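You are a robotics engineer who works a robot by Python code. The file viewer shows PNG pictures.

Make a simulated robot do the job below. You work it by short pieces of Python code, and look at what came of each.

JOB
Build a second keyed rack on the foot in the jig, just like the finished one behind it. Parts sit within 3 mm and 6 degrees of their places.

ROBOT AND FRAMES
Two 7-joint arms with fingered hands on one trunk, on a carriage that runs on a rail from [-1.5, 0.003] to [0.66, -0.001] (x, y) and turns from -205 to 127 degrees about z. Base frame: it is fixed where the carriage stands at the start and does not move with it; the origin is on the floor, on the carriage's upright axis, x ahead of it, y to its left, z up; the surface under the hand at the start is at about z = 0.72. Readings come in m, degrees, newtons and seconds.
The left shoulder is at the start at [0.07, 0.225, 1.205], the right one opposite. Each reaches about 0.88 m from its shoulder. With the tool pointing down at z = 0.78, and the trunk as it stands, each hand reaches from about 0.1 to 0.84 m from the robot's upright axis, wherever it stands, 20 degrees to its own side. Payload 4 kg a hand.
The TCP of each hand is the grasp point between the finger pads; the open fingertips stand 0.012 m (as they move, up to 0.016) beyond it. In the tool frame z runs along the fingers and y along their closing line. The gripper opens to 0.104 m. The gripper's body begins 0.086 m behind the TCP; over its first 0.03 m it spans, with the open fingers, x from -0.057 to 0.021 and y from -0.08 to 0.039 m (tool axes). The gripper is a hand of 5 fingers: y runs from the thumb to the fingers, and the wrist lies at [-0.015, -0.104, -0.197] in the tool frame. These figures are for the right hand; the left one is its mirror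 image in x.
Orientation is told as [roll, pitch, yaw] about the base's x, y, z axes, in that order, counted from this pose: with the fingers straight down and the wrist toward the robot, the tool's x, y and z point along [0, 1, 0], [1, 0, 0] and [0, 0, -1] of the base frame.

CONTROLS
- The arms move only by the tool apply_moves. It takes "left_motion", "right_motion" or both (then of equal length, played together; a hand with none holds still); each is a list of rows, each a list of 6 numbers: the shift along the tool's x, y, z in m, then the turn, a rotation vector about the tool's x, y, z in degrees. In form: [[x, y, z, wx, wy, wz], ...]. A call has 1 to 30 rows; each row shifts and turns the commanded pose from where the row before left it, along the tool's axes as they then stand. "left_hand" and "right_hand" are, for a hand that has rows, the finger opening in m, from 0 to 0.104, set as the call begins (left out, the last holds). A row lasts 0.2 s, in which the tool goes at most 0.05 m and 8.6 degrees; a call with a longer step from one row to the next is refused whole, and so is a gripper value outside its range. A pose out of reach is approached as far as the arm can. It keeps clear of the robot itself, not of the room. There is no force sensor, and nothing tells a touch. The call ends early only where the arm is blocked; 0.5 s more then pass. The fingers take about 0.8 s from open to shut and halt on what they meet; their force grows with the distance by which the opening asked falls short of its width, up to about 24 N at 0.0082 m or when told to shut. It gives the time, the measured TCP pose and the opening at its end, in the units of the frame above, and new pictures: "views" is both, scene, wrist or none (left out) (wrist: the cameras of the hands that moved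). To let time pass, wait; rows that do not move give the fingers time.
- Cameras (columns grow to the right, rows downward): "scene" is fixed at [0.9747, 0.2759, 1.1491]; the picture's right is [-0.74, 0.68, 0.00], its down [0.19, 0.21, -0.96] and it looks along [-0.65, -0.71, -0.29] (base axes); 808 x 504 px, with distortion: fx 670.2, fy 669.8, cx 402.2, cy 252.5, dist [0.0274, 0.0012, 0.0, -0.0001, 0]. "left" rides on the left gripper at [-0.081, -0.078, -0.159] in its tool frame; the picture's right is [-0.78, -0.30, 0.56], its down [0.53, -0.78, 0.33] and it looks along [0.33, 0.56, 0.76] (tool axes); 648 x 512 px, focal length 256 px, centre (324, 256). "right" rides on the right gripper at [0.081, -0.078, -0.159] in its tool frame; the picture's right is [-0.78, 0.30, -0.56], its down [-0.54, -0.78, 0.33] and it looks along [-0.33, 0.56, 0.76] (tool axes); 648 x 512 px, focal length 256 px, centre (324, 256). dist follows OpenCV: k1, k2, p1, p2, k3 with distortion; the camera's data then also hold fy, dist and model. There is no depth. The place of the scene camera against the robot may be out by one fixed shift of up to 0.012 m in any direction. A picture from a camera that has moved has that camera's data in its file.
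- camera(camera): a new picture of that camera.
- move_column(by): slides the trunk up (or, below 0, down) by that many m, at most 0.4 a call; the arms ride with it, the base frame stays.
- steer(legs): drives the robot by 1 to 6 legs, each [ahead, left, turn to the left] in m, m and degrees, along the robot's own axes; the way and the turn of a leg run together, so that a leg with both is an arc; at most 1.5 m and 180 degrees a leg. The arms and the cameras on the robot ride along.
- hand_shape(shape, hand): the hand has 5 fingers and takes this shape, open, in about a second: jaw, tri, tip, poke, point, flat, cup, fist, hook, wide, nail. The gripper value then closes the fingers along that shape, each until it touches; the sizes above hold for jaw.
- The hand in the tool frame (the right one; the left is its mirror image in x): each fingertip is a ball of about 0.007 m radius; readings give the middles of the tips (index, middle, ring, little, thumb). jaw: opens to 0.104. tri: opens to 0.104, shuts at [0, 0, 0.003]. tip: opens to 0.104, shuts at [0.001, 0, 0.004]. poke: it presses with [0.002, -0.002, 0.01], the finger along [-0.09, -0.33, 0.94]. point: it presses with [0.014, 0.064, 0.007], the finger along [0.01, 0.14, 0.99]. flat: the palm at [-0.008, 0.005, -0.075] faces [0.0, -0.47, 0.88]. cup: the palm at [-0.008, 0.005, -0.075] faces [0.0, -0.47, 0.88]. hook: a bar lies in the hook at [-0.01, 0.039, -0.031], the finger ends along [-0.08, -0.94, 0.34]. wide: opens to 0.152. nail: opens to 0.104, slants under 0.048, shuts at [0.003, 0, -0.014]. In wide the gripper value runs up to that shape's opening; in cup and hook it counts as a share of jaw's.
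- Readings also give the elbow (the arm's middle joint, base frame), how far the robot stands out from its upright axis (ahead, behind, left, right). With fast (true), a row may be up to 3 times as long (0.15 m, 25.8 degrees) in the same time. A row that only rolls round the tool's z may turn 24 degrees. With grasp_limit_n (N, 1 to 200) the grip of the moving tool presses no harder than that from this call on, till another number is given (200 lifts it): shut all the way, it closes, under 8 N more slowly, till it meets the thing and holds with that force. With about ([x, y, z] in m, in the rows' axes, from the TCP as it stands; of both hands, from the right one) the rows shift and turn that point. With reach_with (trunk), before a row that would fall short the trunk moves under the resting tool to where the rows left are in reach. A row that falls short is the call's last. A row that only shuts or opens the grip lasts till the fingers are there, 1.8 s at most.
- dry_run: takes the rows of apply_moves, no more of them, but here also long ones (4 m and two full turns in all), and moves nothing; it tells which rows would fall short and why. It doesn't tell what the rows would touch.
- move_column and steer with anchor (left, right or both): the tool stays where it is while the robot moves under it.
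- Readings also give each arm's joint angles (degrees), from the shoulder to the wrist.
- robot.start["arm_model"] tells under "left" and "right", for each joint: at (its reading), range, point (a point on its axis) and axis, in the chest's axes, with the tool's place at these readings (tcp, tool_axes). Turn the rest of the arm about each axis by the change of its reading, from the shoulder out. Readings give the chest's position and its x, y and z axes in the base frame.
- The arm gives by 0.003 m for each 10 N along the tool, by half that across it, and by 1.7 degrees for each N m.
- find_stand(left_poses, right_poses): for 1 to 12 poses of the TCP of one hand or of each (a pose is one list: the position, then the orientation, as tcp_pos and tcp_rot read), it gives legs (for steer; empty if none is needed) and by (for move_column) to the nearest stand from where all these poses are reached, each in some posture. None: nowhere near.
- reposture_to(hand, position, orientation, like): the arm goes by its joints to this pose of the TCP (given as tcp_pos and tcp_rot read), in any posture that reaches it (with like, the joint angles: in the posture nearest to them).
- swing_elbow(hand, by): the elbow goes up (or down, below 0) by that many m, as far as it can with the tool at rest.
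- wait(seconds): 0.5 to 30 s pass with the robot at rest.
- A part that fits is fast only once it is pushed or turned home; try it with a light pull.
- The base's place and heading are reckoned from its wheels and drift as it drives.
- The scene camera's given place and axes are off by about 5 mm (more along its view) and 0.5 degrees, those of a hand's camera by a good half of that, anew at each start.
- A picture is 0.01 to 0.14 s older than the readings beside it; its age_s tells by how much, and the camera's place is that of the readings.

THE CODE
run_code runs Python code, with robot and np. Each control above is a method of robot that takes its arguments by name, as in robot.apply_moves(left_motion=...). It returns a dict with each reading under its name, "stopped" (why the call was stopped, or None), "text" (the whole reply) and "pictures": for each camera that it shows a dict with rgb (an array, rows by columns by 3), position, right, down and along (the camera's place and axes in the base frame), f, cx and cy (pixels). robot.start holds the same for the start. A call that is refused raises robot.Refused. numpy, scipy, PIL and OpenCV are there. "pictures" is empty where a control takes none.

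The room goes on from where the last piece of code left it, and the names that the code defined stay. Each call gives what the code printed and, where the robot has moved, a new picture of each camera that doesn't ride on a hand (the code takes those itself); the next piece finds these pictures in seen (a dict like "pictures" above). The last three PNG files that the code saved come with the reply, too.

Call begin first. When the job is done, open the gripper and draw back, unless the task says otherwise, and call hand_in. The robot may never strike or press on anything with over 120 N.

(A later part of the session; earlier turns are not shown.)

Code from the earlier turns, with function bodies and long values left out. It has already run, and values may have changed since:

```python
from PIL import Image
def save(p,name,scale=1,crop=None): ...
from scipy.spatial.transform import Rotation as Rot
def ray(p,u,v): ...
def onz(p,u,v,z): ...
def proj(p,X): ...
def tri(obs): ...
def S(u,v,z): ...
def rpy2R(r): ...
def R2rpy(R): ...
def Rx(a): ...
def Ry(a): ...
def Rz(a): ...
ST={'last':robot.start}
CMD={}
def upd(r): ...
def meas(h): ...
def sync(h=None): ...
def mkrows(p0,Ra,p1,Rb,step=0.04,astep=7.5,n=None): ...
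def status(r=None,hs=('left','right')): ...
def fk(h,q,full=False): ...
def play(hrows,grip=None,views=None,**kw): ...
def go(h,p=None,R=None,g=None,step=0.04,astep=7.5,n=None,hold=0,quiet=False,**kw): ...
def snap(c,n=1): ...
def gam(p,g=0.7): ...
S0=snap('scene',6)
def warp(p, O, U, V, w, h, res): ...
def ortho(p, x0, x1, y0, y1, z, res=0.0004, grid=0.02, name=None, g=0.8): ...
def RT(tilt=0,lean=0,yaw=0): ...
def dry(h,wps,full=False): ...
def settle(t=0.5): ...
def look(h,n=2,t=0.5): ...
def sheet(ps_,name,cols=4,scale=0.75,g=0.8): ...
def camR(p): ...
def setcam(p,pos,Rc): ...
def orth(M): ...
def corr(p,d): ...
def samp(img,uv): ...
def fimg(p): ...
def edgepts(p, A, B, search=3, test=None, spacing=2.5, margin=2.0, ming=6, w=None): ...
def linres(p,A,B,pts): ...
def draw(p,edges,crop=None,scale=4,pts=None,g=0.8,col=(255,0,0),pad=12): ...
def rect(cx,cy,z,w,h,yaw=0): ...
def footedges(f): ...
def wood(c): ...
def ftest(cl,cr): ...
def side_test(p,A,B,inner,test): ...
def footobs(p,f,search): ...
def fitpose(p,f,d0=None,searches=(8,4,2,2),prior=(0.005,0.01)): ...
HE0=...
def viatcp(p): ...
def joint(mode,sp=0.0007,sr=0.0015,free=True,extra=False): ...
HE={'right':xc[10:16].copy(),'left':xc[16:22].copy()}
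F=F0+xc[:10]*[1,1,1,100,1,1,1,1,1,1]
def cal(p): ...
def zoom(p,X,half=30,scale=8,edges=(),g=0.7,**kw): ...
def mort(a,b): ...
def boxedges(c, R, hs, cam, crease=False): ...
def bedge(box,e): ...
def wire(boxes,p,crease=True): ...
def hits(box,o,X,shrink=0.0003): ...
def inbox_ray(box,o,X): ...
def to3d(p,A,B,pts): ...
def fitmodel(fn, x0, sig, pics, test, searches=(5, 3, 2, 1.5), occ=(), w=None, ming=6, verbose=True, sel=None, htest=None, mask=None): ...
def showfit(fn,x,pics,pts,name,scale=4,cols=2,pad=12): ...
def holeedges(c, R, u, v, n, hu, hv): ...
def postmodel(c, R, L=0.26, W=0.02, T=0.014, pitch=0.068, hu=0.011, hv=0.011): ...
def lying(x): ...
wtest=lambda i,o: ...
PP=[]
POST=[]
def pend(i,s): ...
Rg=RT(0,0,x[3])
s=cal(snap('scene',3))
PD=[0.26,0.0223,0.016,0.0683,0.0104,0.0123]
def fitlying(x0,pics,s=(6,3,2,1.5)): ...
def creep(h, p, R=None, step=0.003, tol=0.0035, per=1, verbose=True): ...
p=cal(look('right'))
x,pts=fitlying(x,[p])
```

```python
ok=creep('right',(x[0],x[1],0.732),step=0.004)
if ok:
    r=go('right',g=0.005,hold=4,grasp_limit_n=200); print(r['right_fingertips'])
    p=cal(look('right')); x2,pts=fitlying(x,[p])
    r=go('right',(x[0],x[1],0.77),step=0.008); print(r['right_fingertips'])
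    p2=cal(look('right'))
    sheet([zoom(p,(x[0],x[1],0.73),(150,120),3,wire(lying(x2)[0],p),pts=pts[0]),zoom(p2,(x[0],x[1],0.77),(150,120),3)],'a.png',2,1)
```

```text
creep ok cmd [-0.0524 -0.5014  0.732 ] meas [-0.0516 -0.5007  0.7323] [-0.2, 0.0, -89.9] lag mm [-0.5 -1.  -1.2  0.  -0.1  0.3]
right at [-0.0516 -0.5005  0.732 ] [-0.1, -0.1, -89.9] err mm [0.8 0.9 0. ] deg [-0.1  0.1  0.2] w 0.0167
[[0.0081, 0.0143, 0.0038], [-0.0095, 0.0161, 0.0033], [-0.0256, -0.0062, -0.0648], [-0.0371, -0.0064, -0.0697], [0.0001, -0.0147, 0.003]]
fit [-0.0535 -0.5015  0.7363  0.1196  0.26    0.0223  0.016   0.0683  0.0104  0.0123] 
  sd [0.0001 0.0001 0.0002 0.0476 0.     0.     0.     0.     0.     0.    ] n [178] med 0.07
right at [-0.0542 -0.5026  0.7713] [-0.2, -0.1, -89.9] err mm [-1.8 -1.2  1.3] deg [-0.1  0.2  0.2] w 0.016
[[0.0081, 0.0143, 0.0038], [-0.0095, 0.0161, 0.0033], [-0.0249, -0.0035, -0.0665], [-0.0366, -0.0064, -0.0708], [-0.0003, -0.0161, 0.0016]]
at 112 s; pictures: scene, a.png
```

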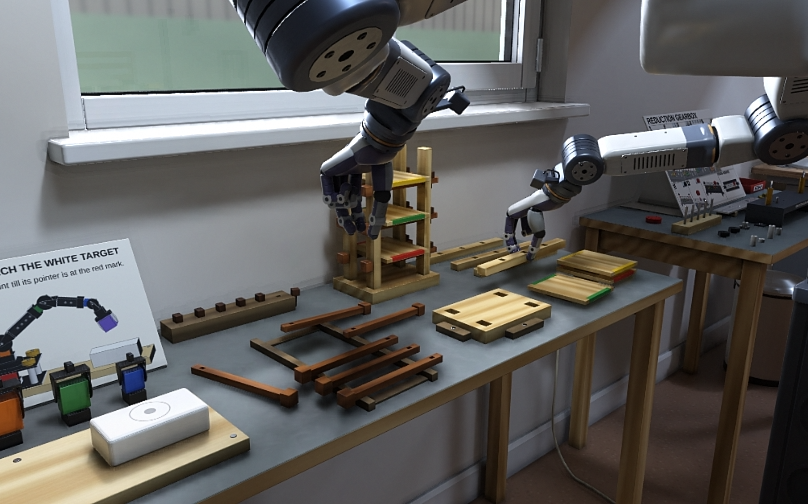

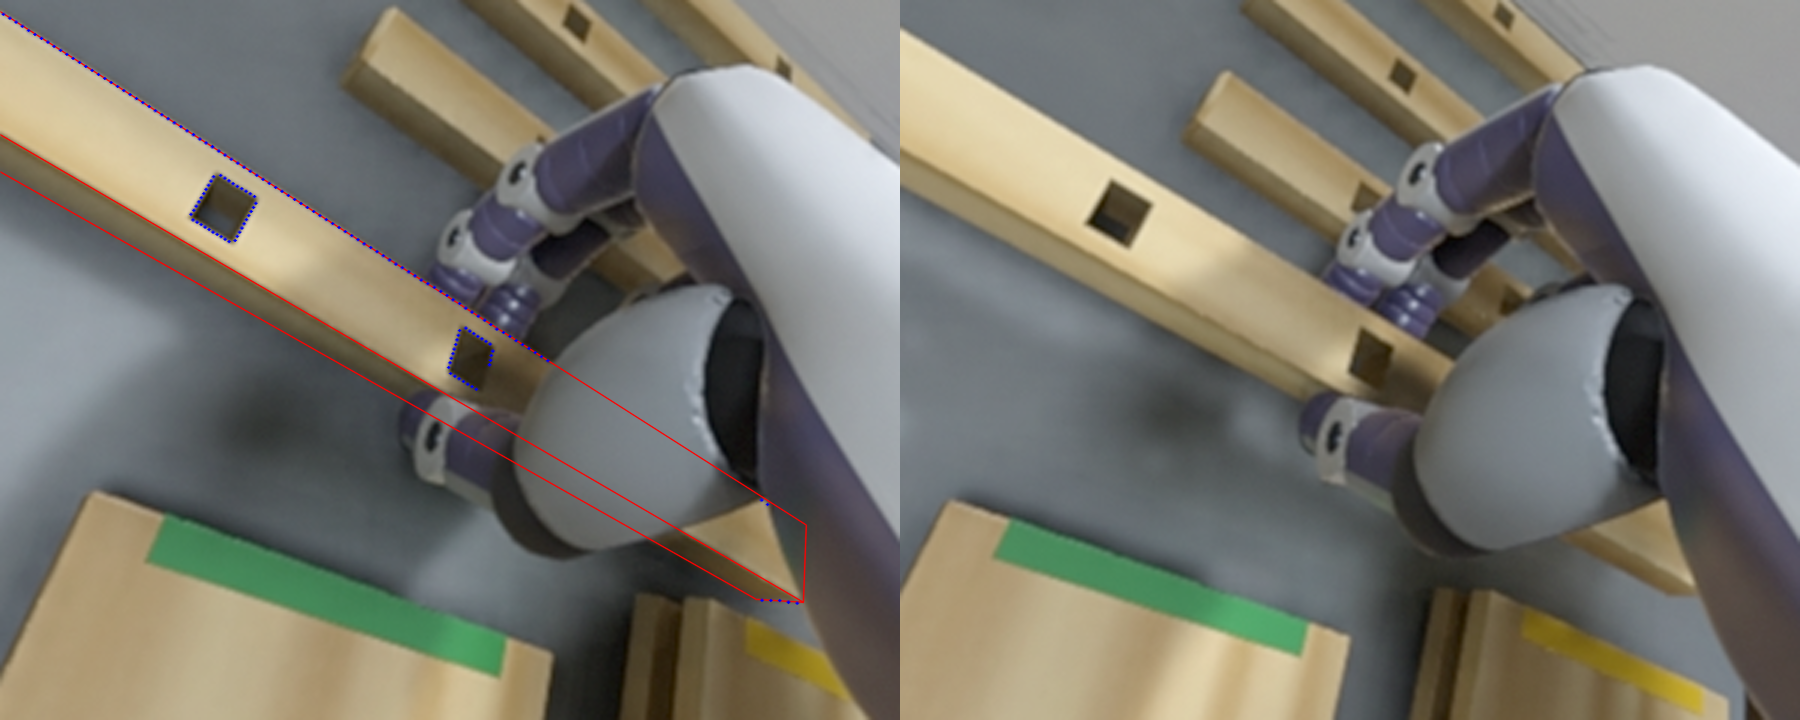

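```python
def pose6(fn,c,R):
    return lambda x: fn(c+x[:3],Rot.from_rotvec(np.radians(x[3:6])).as_matrix()@R)
def apply6(c,R,x): return c+x[:3],Rot.from_rotvec(np.radians(x[3:6])).as_matrix()@R
pm=lambda c,R: postmodel(c,R,*PD)
def toolpose(p):
    # tool pose implied by a calibrated hand picture
    o,Rc=HE0[p['hand']]; d=HE[p['hand']]; Rt=Rc@Rot.from_rotvec(d[3:]).as_matrix(); ot=o+Rc@d[:3]
    R=orth(camR(p))@Rt.T; return p['position']-R@ot,R
def inhand(p,fn,ct,Rt,test,sig=(.002,.002,.002,2,2,2),searches=(6,3,2,1.5),name=None,**kw):
    t,R=toolpose(p); f=pose6(fn,t+R@ct,R@Rt)
    x,pts=fitmodel(f,np.zeros(6),sig,[p],test,searches=searches,**kw); c,Rp=apply6(t+R@ct,R@Rt,x)
    if name: showfit(f,x,[p],pts,name,3,1)
    ct,Rt=R.T@(c-t),R.T@Rp
    return ct,Rt
t,R=toolpose(p); ct=R.T@(np.array([x2[0],x2[1],x2[2]-0.008])-t); Rt=R.T@Rz(x2[3]); Rt0=Rt
ct,Rt=inhand(p2,pm,ct,Rt,wtest); print(ct,Rot.from_matrix(Rt@Rt0.T).as_rotvec(degrees=True))
go('right',(-0.05,-0.47,0.90))
go('right',(0.05,-0.44,0.905),RT(90,0,F[3]),astep=6)
m=mort(1,-1)
go('left',(0.41,-0.43,0.82),RT(0))
go('right',(m[0],m[1],0.89))
settle()
def refine(p,prior=(0.0006,0.0007),minn=40):
    p=cal(p); d,obs,md=fitpose(p,F,searches=(2.5,1.5),prior=prior); n=sum(len(o[1]) for o in obs)
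    return corr(p,d) if n>=minn else p
pr_,pl_,ps_=refine(snap('right',2)),refine(snap('left',2)),cal(snap('scene',2))
ct,Rt=inhand(pr_,pm,ct,Rt,wtest); print(ct,Rot.from_matrix(Rt@Rt0.T).as_rotvec(degrees=True))
t,R=toolpose(pr_); c,Rp=t+R@ct,R@Rt; print(c,Rp)
sheet([draw(q,wire(pm(c,Rp)[0],q)+footedges(F),crop=(0,0,648,512),scale=1.5) for q in (pl_,pr_)],'a.png',2,1)
```

```text
fit [-0.0002  0.      0.0001  0.2179  1.6201  0.5889] 
  sd [0.0001 0.0001 0.0002 0.4211 0.1458 0.0635] n [268] med 0.05
[-0.0017  0.0001  0.0043] [ 0.2211 -1.619  -0.5907]
right at [-0.0497 -0.4685  0.8997] [-0.2, -0.1, -89.9] err mm [ 0.3  1.5 -0.3] deg [-0.1  0.2  0.2] w 0.016
right at [ 0.0478 -0.4392  0.9061] [90.2, 0.0, -90.3] err mm [-2.2  0.8  1.1] deg [-0.  -0.2 -0.1] w 0.0159
left at [ 0.4113 -0.4288  0.8199] [0.0, -0.4, -90.0] err mm [ 1.3  1.2 -0.1] deg [-0.4 -0.  -0. ] w 0.021
right at [ 0.2207 -0.434   0.8902] [90.3, -0.1, -90.2] err mm [-0.6 -0.5  0.2] deg [-0.1 -0.3 -0. ] w 0.0159
fit [-0.0002  0.001   0.0011 -1.7931 -0.8838 -5.8669] 
  sd [0.0003 0.0001 0.0001 0.0987 0.2638 0.5091] n [243] med 0.22
[-0.0006 -0.0008  0.0041] [-5.6725 -0.7536 -2.3042]
[ 0.2253 -0.4328  0.8895] [[ 0.0116  0.0996 -0.995 ]
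 [ 0.0376  0.9943  0.0999]
 [ 0.9992 -0.0386  0.0078]]
at 121 s; pictures: scene, a.png
```

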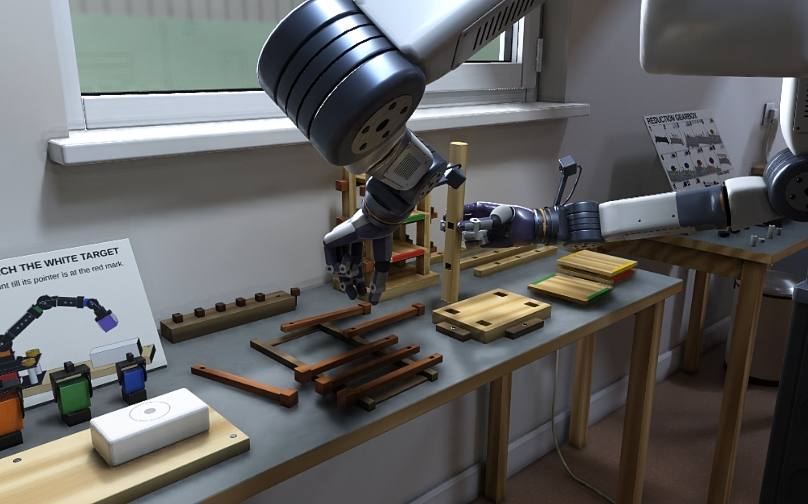

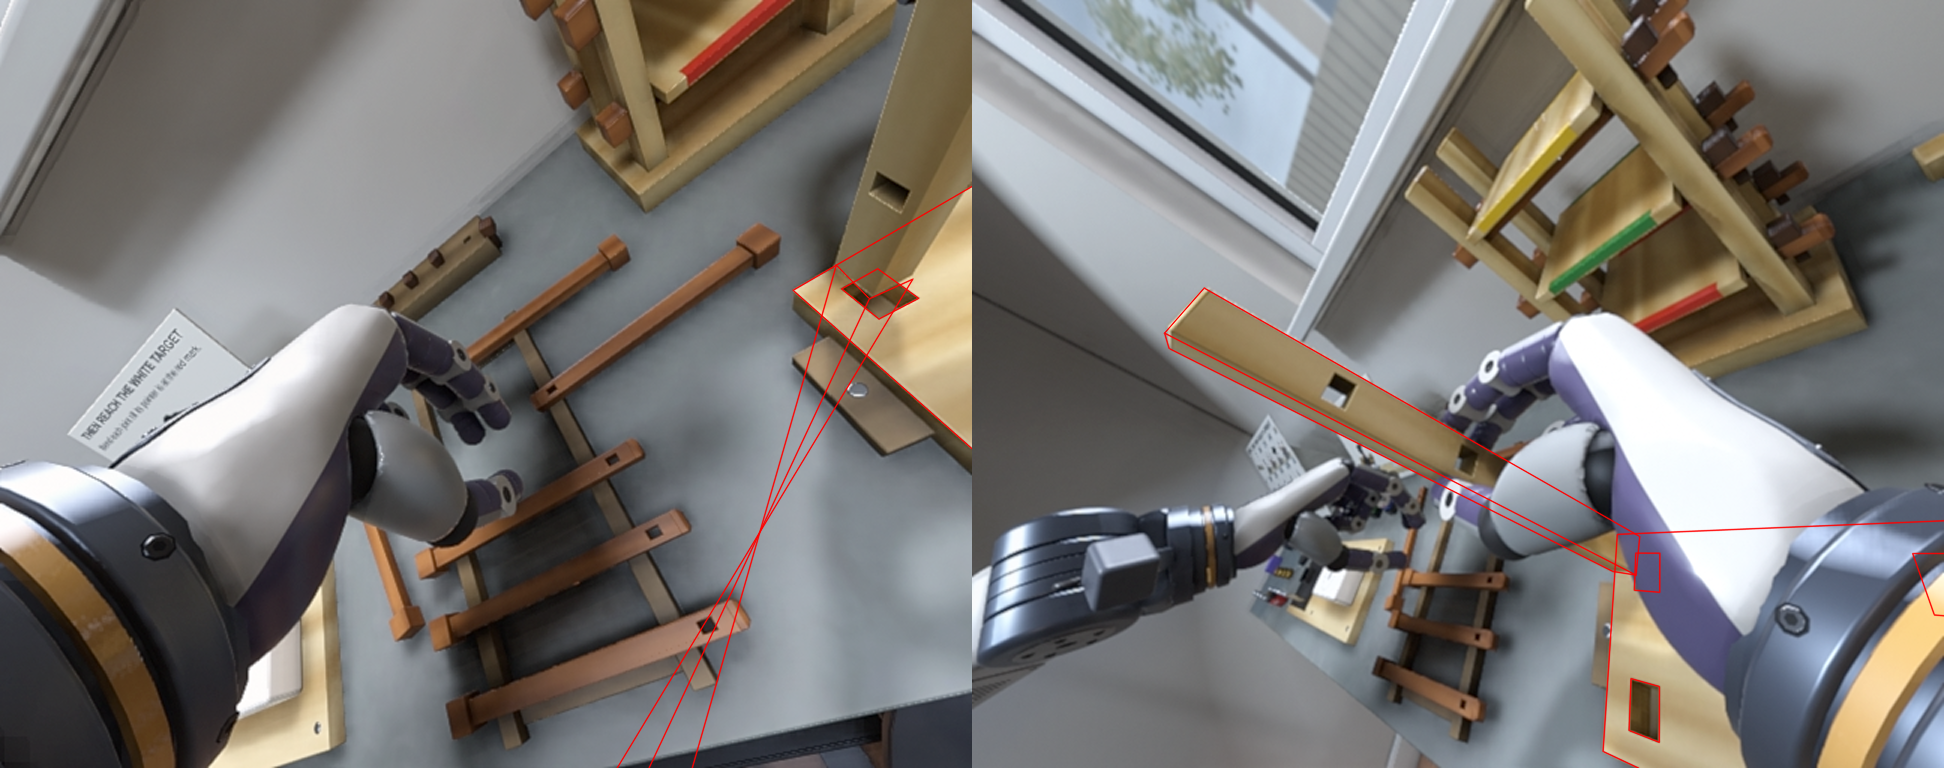

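```python
def clipseg(p,A,B,near=0.035):
    A=np.array(A,float);B=np.array(B,float); a=(A-p['position'])@p['along']; b=(B-p['position'])@p['along']
    if a<near and b<near: return None
    if a<near: A=A+(B-A)*(near-a)/(b-a)
    elif b<near: B=B+(A-B)*(near-b)/(a-b)
    return A,B
_edgepts=edgepts;_linres=linres;_draw=draw;_side=side_test
def edgepts(p,A,B,*a,**k):
    s=clipseg(p,A,B); return np.zeros((0,2)) if s is None else _edgepts(p,*s,*a,**k)
def linres(p,A,B,pts):
    s=clipseg(p,A,B); return np.zeros(len(pts)) if s is None else _linres(p,*s,pts)
def draw(p,edges,crop=None,scale=4,**k):
    E=[s for s in (clipseg(p,e[0],e[1]) for e in edges) if s is not None]
    return _draw(p,E,crop,scale,**k)
def side_test(p,A,B,inner,test):
    if test is None: return None
    o=p['position']; s=np.dot(np.cross(np.array(A)-o,np.array(B)-o),np.array(inner)-o)
    return (lambda l,r:test(r,l)) if s>0 else test
def robotcol(c): return c[2]>c[1]+8 and c[2]>c[0]+3 and c[0]>c[1]-6   # purple pads
def wtest2(i,o): return i[0]>i[2]+14 and i[1]>i[2]+6 and not robotcol(o)
go('left',(0.33,-0.42,0.82),RT(-40))
settle()
pr_,pl_,ps_=refine(snap('right',2)),refine(snap('left',2)),cal(snap('scene',2))
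f=pose6(pm,c,Rp)
x,pts=fitmodel(f,np.zeros(6),[.003]*3+[3]*3,[pl_,pr_,ps_],wtest2,searches=(4,3,2,1.5),ming=4)
c,Rp=apply6(c,Rp,x); print(c,Rp,c-0.13*Rp[:,0]-m)
showfit(f,x,[pl_,pr_,ps_],pts,'a.png',3,3)
```

```text
left at [ 0.3305 -0.4195  0.8215] [-40.1, -0.4, -90.1] err mm [0.5 0.5 1.5] deg [-0.4  0.1 -0.1] w 0.021
fit [-0.0023  0.0004 -0.0002  2.5432 -0.214  -7.2609] 
  sd [0.0001 0.     0.0001 0.034  0.0454 0.2649] n [325, 217, 146] med 0.38
[ 0.223  -0.4324  0.8894] [[ 0.0097  0.2245 -0.9744]
 [-0.0082  0.9744  0.2245]
 [ 0.9999  0.0058  0.0113]] [0.0004 0.0022 0.0169]
at 123 s; pictures: scene
```

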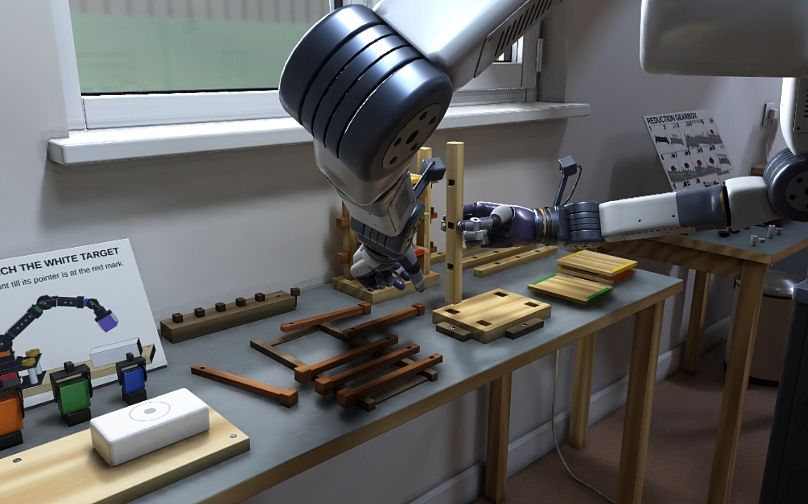

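View /workdir/runs/start0/a.png

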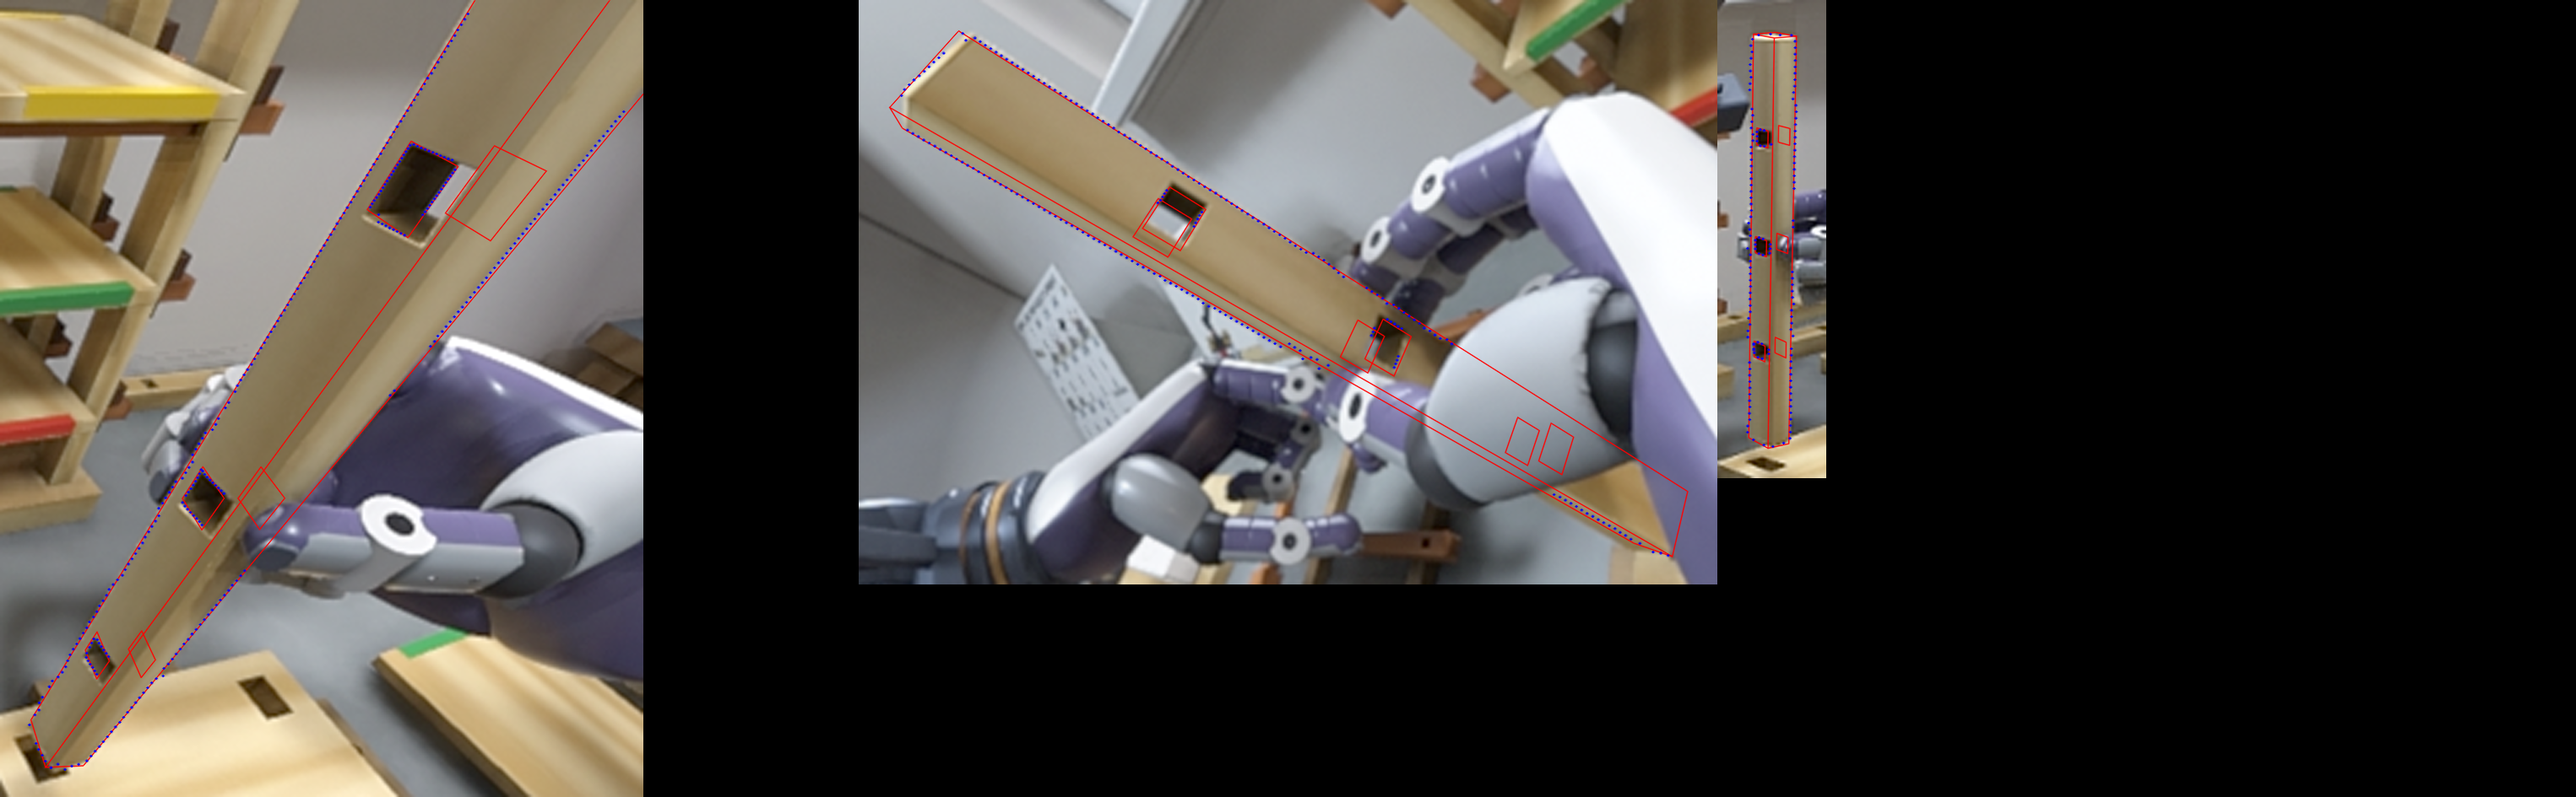

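```python
_sheet=sheet
def sheet(ps_,name,cols=4,scale=0.75,g=0.8):
    _sheet(ps_,name,cols,scale,g); im=Image.open(name)
    if max(im.size)>1900:
        k=1900/max(im.size); im.resize((int(im.width*k),int(im.height*k)),Image.LANCZOS).save(name)
seq=[]
for i in range(5):
    r=settle(0.7); seq.append((snap('scene'),snap('right'))); print(r['time_s'],r['right_fingertips'],r['right_tcp_pos'],r['right_tcp_rot'])
sheet([draw(s,[],(425,130,505,320),4) for s,_ in seq],'a.png',5,1)
sheet([draw(q,[],(110,170,430,420),2) for q in [p2]+[s for _,s in seq]],'b.png',3,1)
```

```text
123.5 [[0.0082, 0.0149, 0.0042], [-0.0085, 0.0152, 0.0032], [-0.0249, -0.0035, -0.0665], [-0.0378, -0.0053, -0.0708], [0.0002, -0.0151, 0.0025]] [0.2217, -0.4332, 0.8903] [90.2, 0.1, -90.3]
124.2 [[0.0082, 0.0149, 0.0042], [-0.0085, 0.0152, 0.0032], [-0.0249, -0.0035, -0.0665], [-0.0378, -0.0053, -0.0708], [0.0002, -0.0151, 0.0025]] [0.2217, -0.4332, 0.8903] [90.2, 0.1, -90.3]
124.9 [[0.0082, 0.0149, 0.0042], [-0.0085, 0.0152, 0.0032], [-0.0249, -0.0035, -0.0665], [-0.0378, -0.0053, -0.0708], [0.0002, -0.0151, 0.0025]] [0.2217, -0.4332, 0.8903] [90.2, 0.1, -90.3]
125.6 [[0.0082, 0.0149, 0.0042], [-0.0085, 0.0152, 0.0032], [-0.0249, -0.0035, -0.0665], [-0.0378, -0.0053, -0.0708], [0.0002, -0.0151, 0.0025]] [0.2217, -0.4332, 0.8903] [90.2, 0.1, -90.3]
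126.3 [[0.0082, 0.0149, 0.0042], [-0.0085, 0.0152, 0.0032], [-0.0249, -0.0035, -0.0665], [-0.0378, -0.0053, -0.0708], [0.0002, -0.0151, 0.0025]] [0.2217, -0.4332, 0.8903] [90.2, 0.1, -90.3]
at 126 s; pictures: scene, a.png, b.png
```

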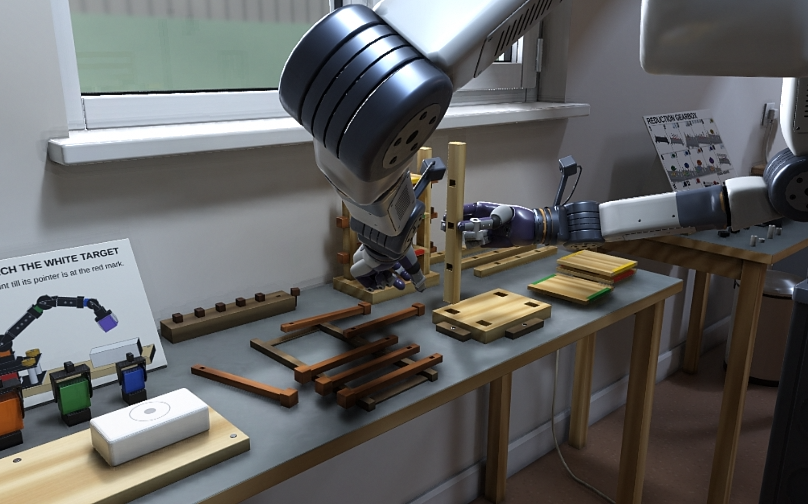

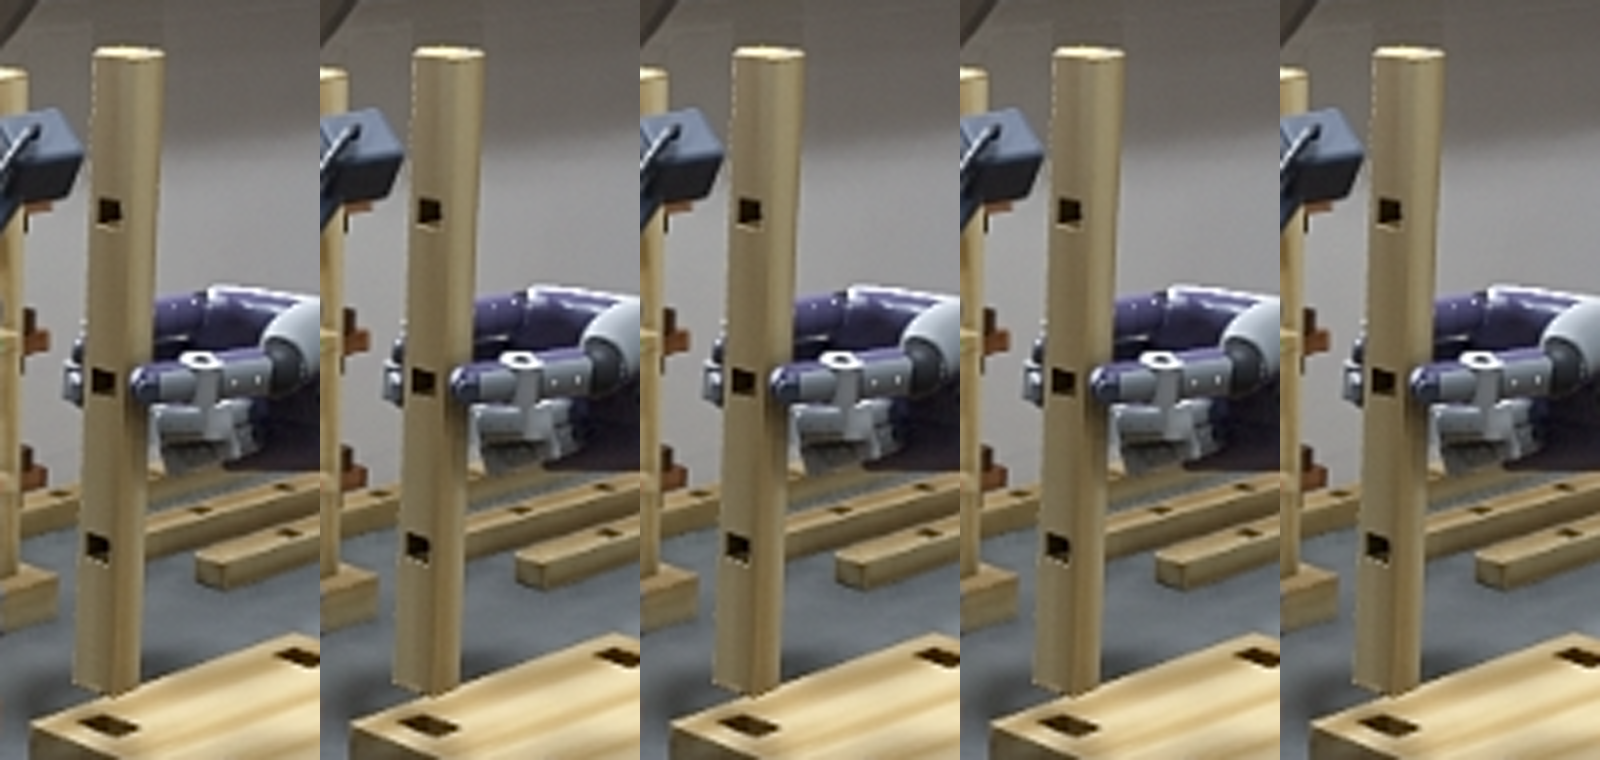

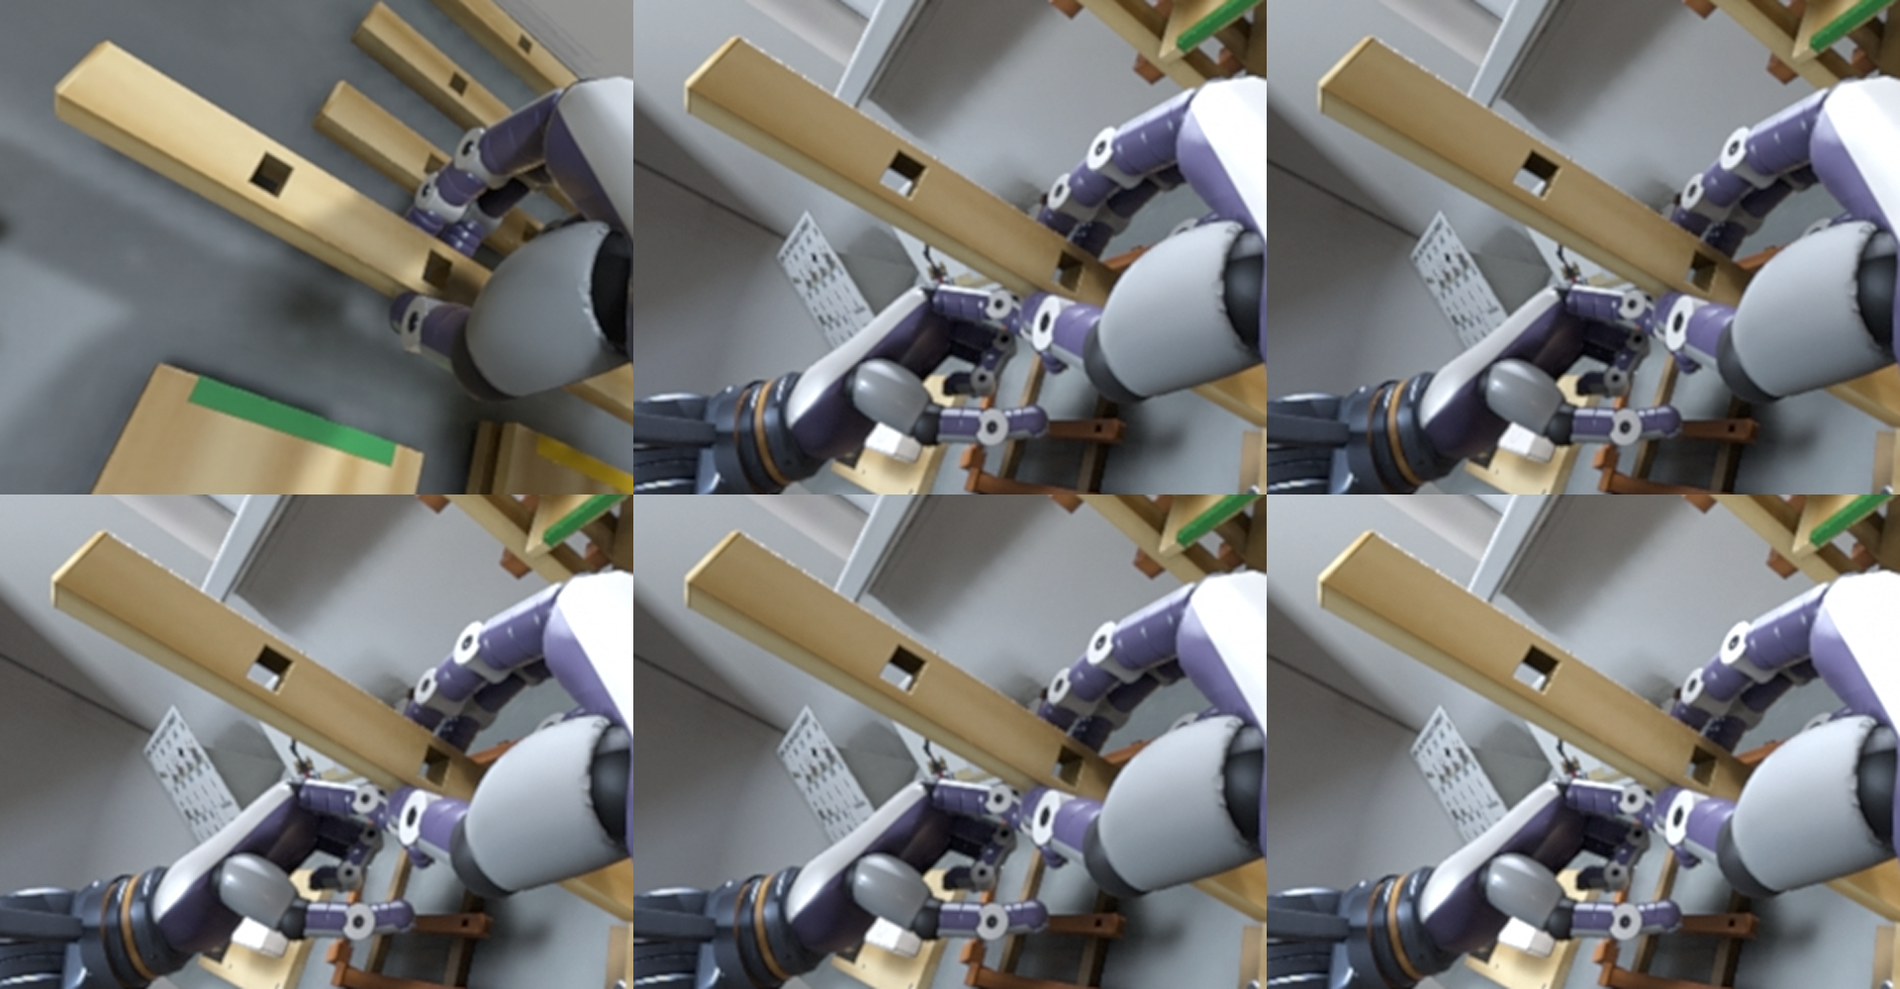

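```python
def grab(hs=('left','right'),scene=True,n=2,t=0.5):
    if t: settle(t)
    return [refine(snap(h,n)) for h in hs]+([cal(snap('scene',n))] if scene else [])
def showfit(fn,x,pics,pts,name,scale=4,cols=2,pad=12):
    bx,ex=fn(x); ims=[]
    for p,q in zip(pics,pts):
        ims.append(draw(p,wire(bx,p)+[e[:2] for e in ex if (p['position']-e[0])@e[3]>0],scale=scale,pts=q,pad=pad,g=0.7))
    row(ims,name)
def row(ims,name):
    H=max(i.shape[0] for i in ims); out=np.hstack([np.pad(i,((0,H-i.shape[0]),(0,4),(0,0))) for i in ims]); im=Image.fromarray(out)
    if max(im.size)>1900:
        k=1900/max(im.size); im=im.resize((int(im.width*k),int(im.height*k)),Image.LANCZOS)
    im.save(name)
hwood=lambda i,o: i[0]>i[2]+14 and abs(i.sum()-o.sum())>25
pics=grab()
t,R=toolpose(pics[1]); c,Rp=t+R@np.array([-0.001,-0.0005,0.004]),R@Rot.from_rotvec([0,-1,-1.5],degrees=True).as_matrix()@Rt0
f=pose6(pm,c,Rp)
x,pts=fitmodel(f,np.zeros(6),[.002]*3+[2,2,1.5],pics,wtest2,searches=(5,3,2,1.5,1.5),ming=4,htest=hwood)
c,Rp=apply6(c,Rp,x); print(c,Rp,c-0.13*Rp[:,0]-m)
showfit(f,x,pics,pts,'a.png',3,3)
```

```text
fit [-0.0016  0.0008  0.      0.9171 -0.9695  0.3659] 
  sd [0.0001 0.     0.     0.0251 0.0379 0.3433] n [333, 235, 150] med 0.32
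[ 0.2233 -0.4323  0.8891] [[-0.003  -0.005  -1.    ]
 [ 0.0078  1.     -0.005 ]
 [ 1.     -0.0078 -0.003 ]] [0.0024 0.0002 0.0166]
at 127 s; pictures: scene, a.png
```

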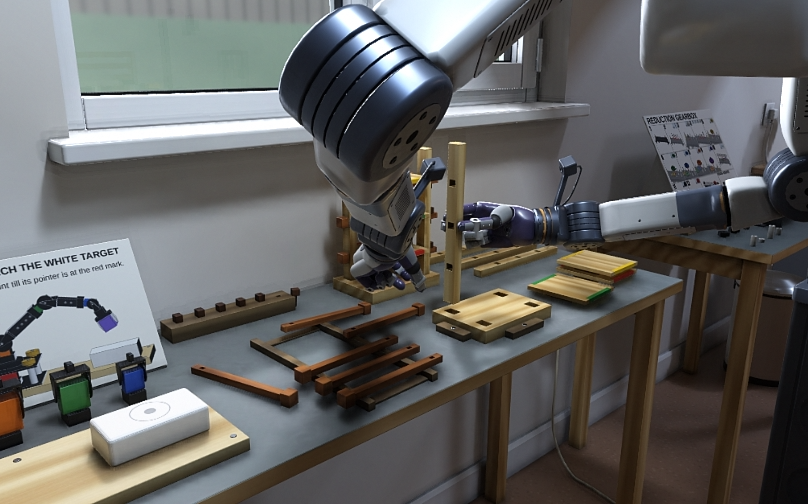

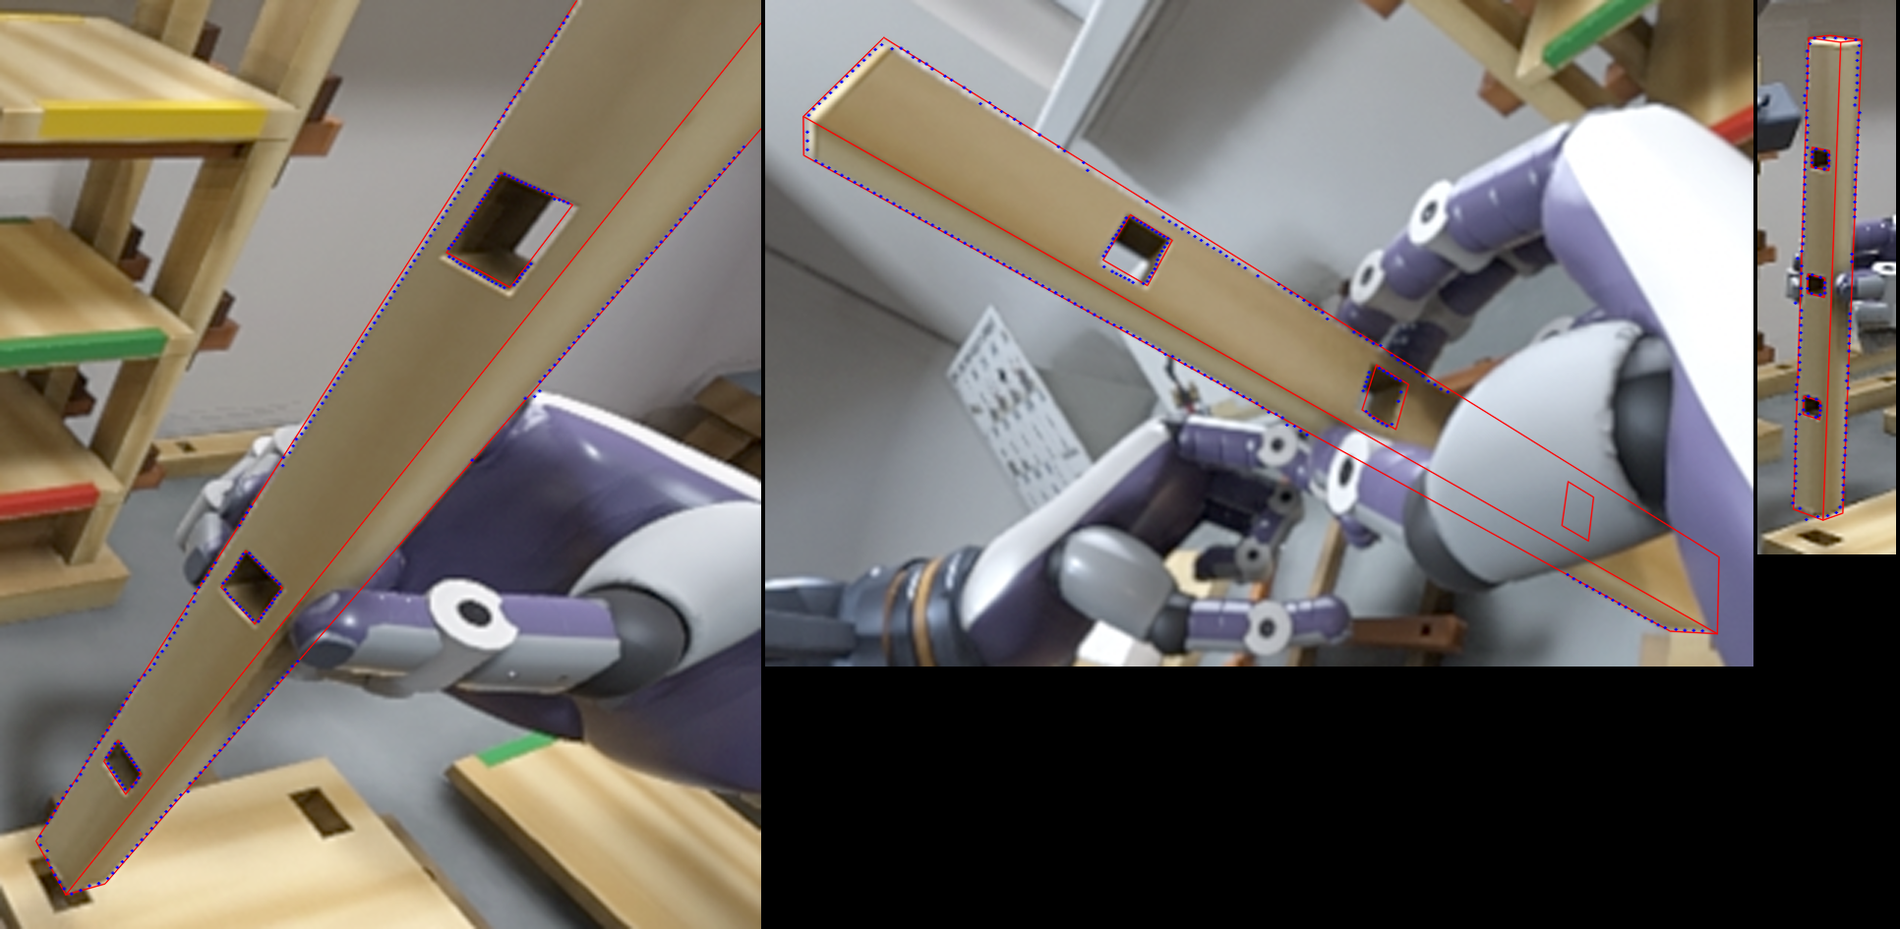

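```python
PD=[0.26,0.022,0.016,0.068,0.0106,0.0126]
Rup=Rz(F[3])@Ry(-90)
def carry(h,c,Rp,c2,R2,**kw):
    # move the hand so that the held part goes from (c,Rp) to (c2,R2)
    p,R=CMD[h]; dR=R2@Rp.T; return go(h,c2+dR@(p-c),dR@R,**kw)
def fitpost(c,Rp,pics,name='a.png',s=(5,3,2,1.5,1.5),occ=(),sig=(.002,.002,.002,2,2,1.0)):
    f=pose6(pm,c,Rp)
    x,pts=fitmodel(f,np.zeros(6),sig,pics,wtest2,searches=s,ming=4,htest=hwood,occ=occ,mask=lambda ip,X,pts:X[:,2]>F[2]+0.001)
    c,Rp=apply6(c,Rp,x)
    if name: showfit(f,x,pics,pts,name,3,3)
    print('  post end off mm',np.round((c-0.13*Rp[:,0]-m)*1000,1),'rot',np.round(Rot.from_matrix(Rp@Rup.T).as_rotvec(degrees=True),2))
    return c,Rp
c2=m+[0,0,0.133]
carry('right',c,Rp,c2,Rup,step=0.005)
pics=grab(); c,Rp=fitpost(c2,Rup,pics)
row([zoom(pics[0],m,30,10),zoom(pics[2],m,20,15)],'b.png')
```

```text
right at [ 0.2188 -0.4338  0.8767] [89.8, 0.5, -90.3] err mm [-0.5  0.9  0.3] deg [0.1 0.  0.4] w 0.0152
fit [ 0.0006  0.0015  0.0008 -0.1375  0.2926  0.0124] 
  sd [0.0001 0.     0.     0.0257 0.0387 0.3026] n [338, 273, 148] med 0.31
  post end off mm [-0.   1.2  3.8] rot [-0.14  0.29  0.01]
at 128 s; pictures: scene, a.png, b.png
```

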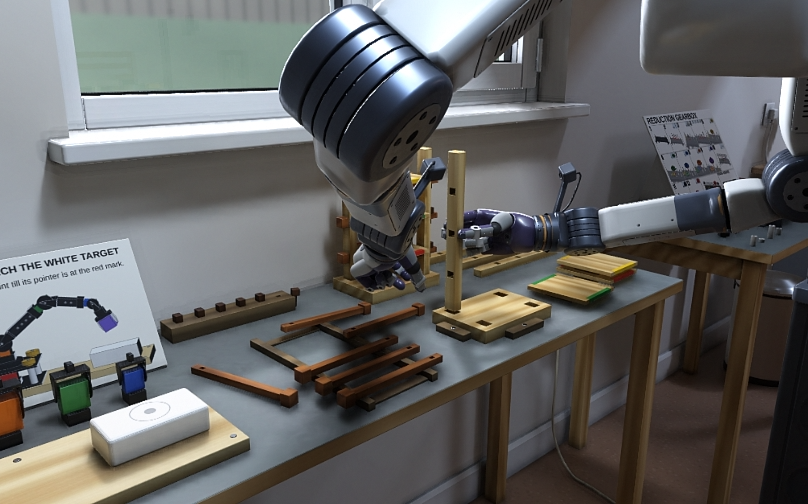

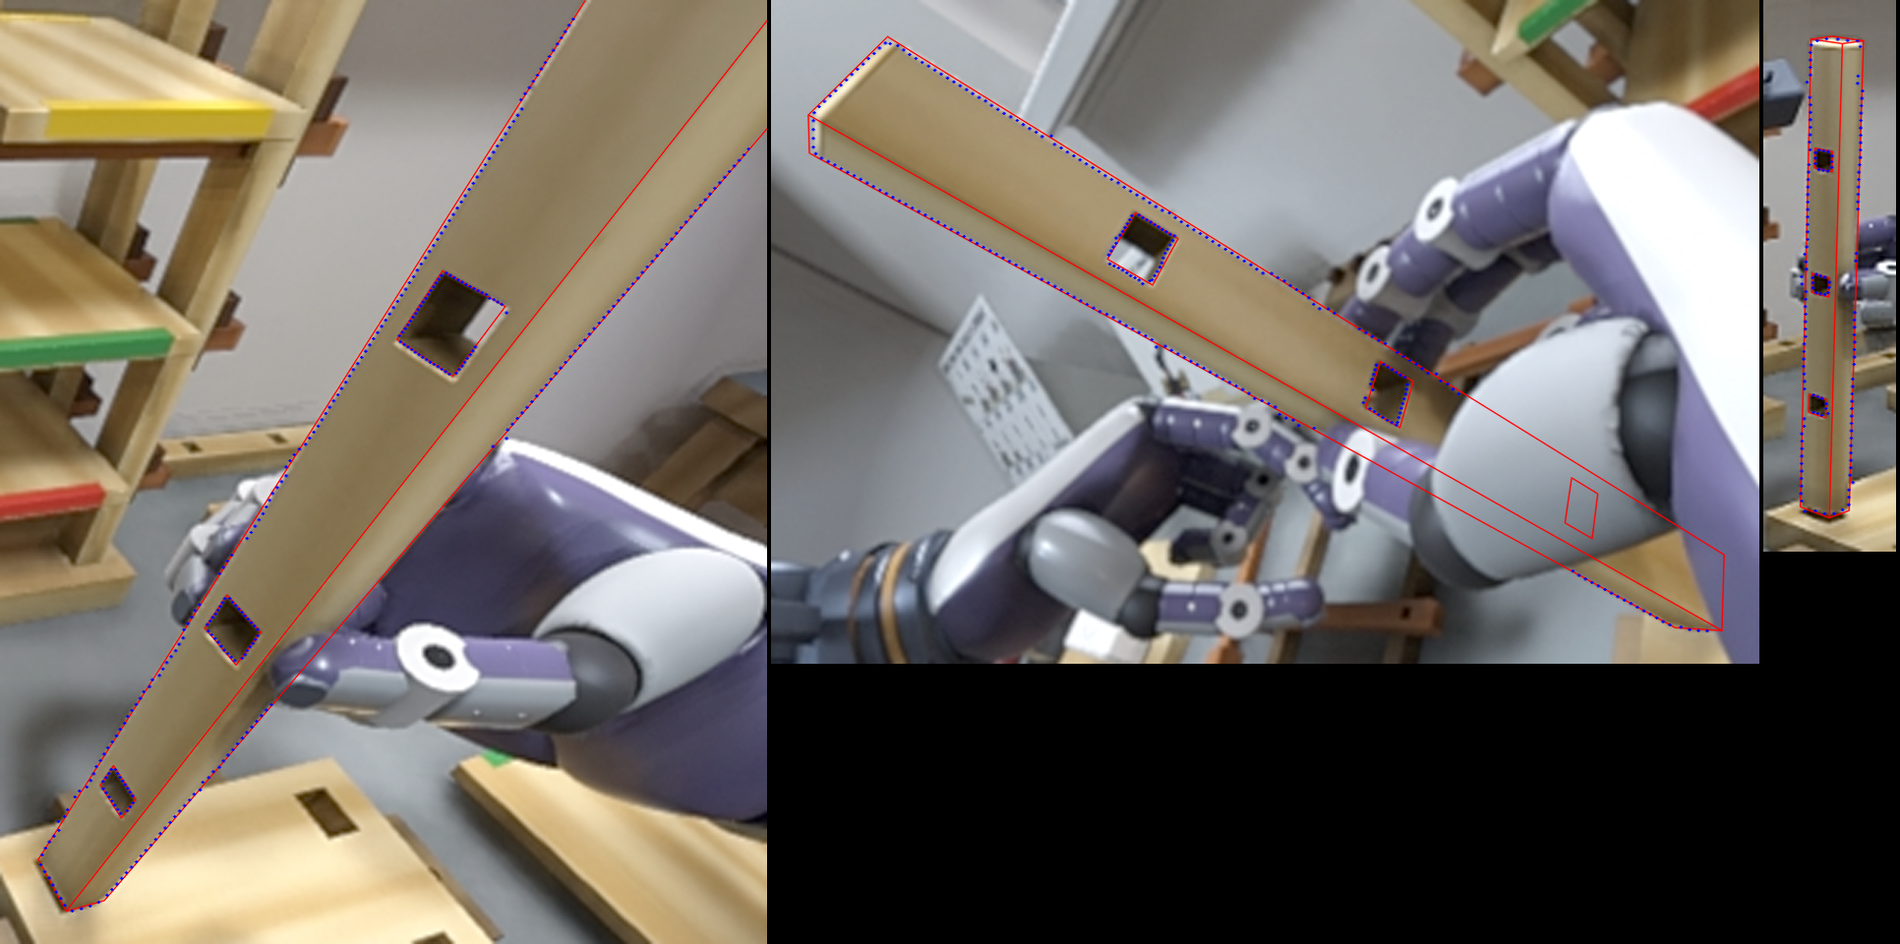

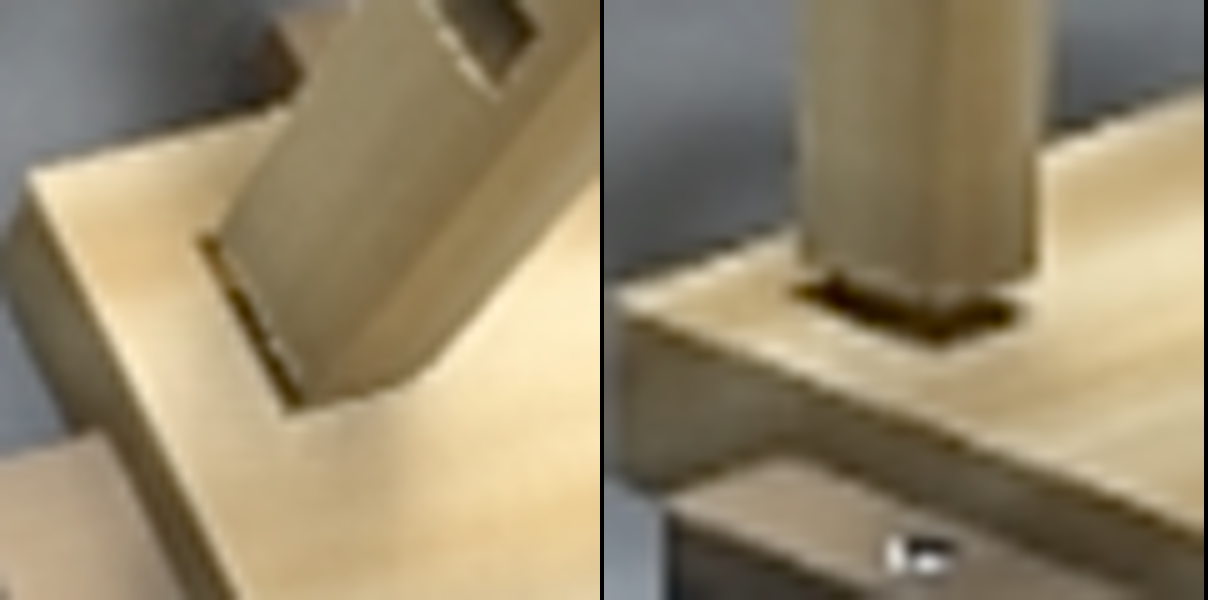

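```python
p0=CMD['right'][0]+[0,-0.0012,0]
go('right',p0)
ok=creep('right',p0+[0,0,-0.012],step=0.002,tol=0.003)
pics=grab(); c,Rp=fitpost(m+[0,0,0.122],Rup,pics,name=None)
row([zoom(pics[0],m,30,10),zoom(pics[2],m,20,15)],'b.png')
```

```text
right at [ 0.2184 -0.4351  0.8768] [89.7, 0.4, -90.3] err mm [-0.9  0.8  0.4] deg [-0.   0.1  0.4] w 0.0154
creep HALT cmd [ 0.2193 -0.4359  0.8696] meas [ 0.2177 -0.4356  0.8731] [89.9, 0.4, -90.2] lag mm [0.1 0.6 0.4 3.5]
fit [ 0.0003 -0.     -0.0027 -2.0599 -0.0331 -4.1743] 
  sd [0.0001 0.     0.0001 0.034  0.0523 0.4585] n [239, 181, 112] med 0.32
  post end off mm [  0.2  -4.7 -10.6] rot [-2.06 -0.03 -4.17]
at 131 s; pictures: scene, b.png
```

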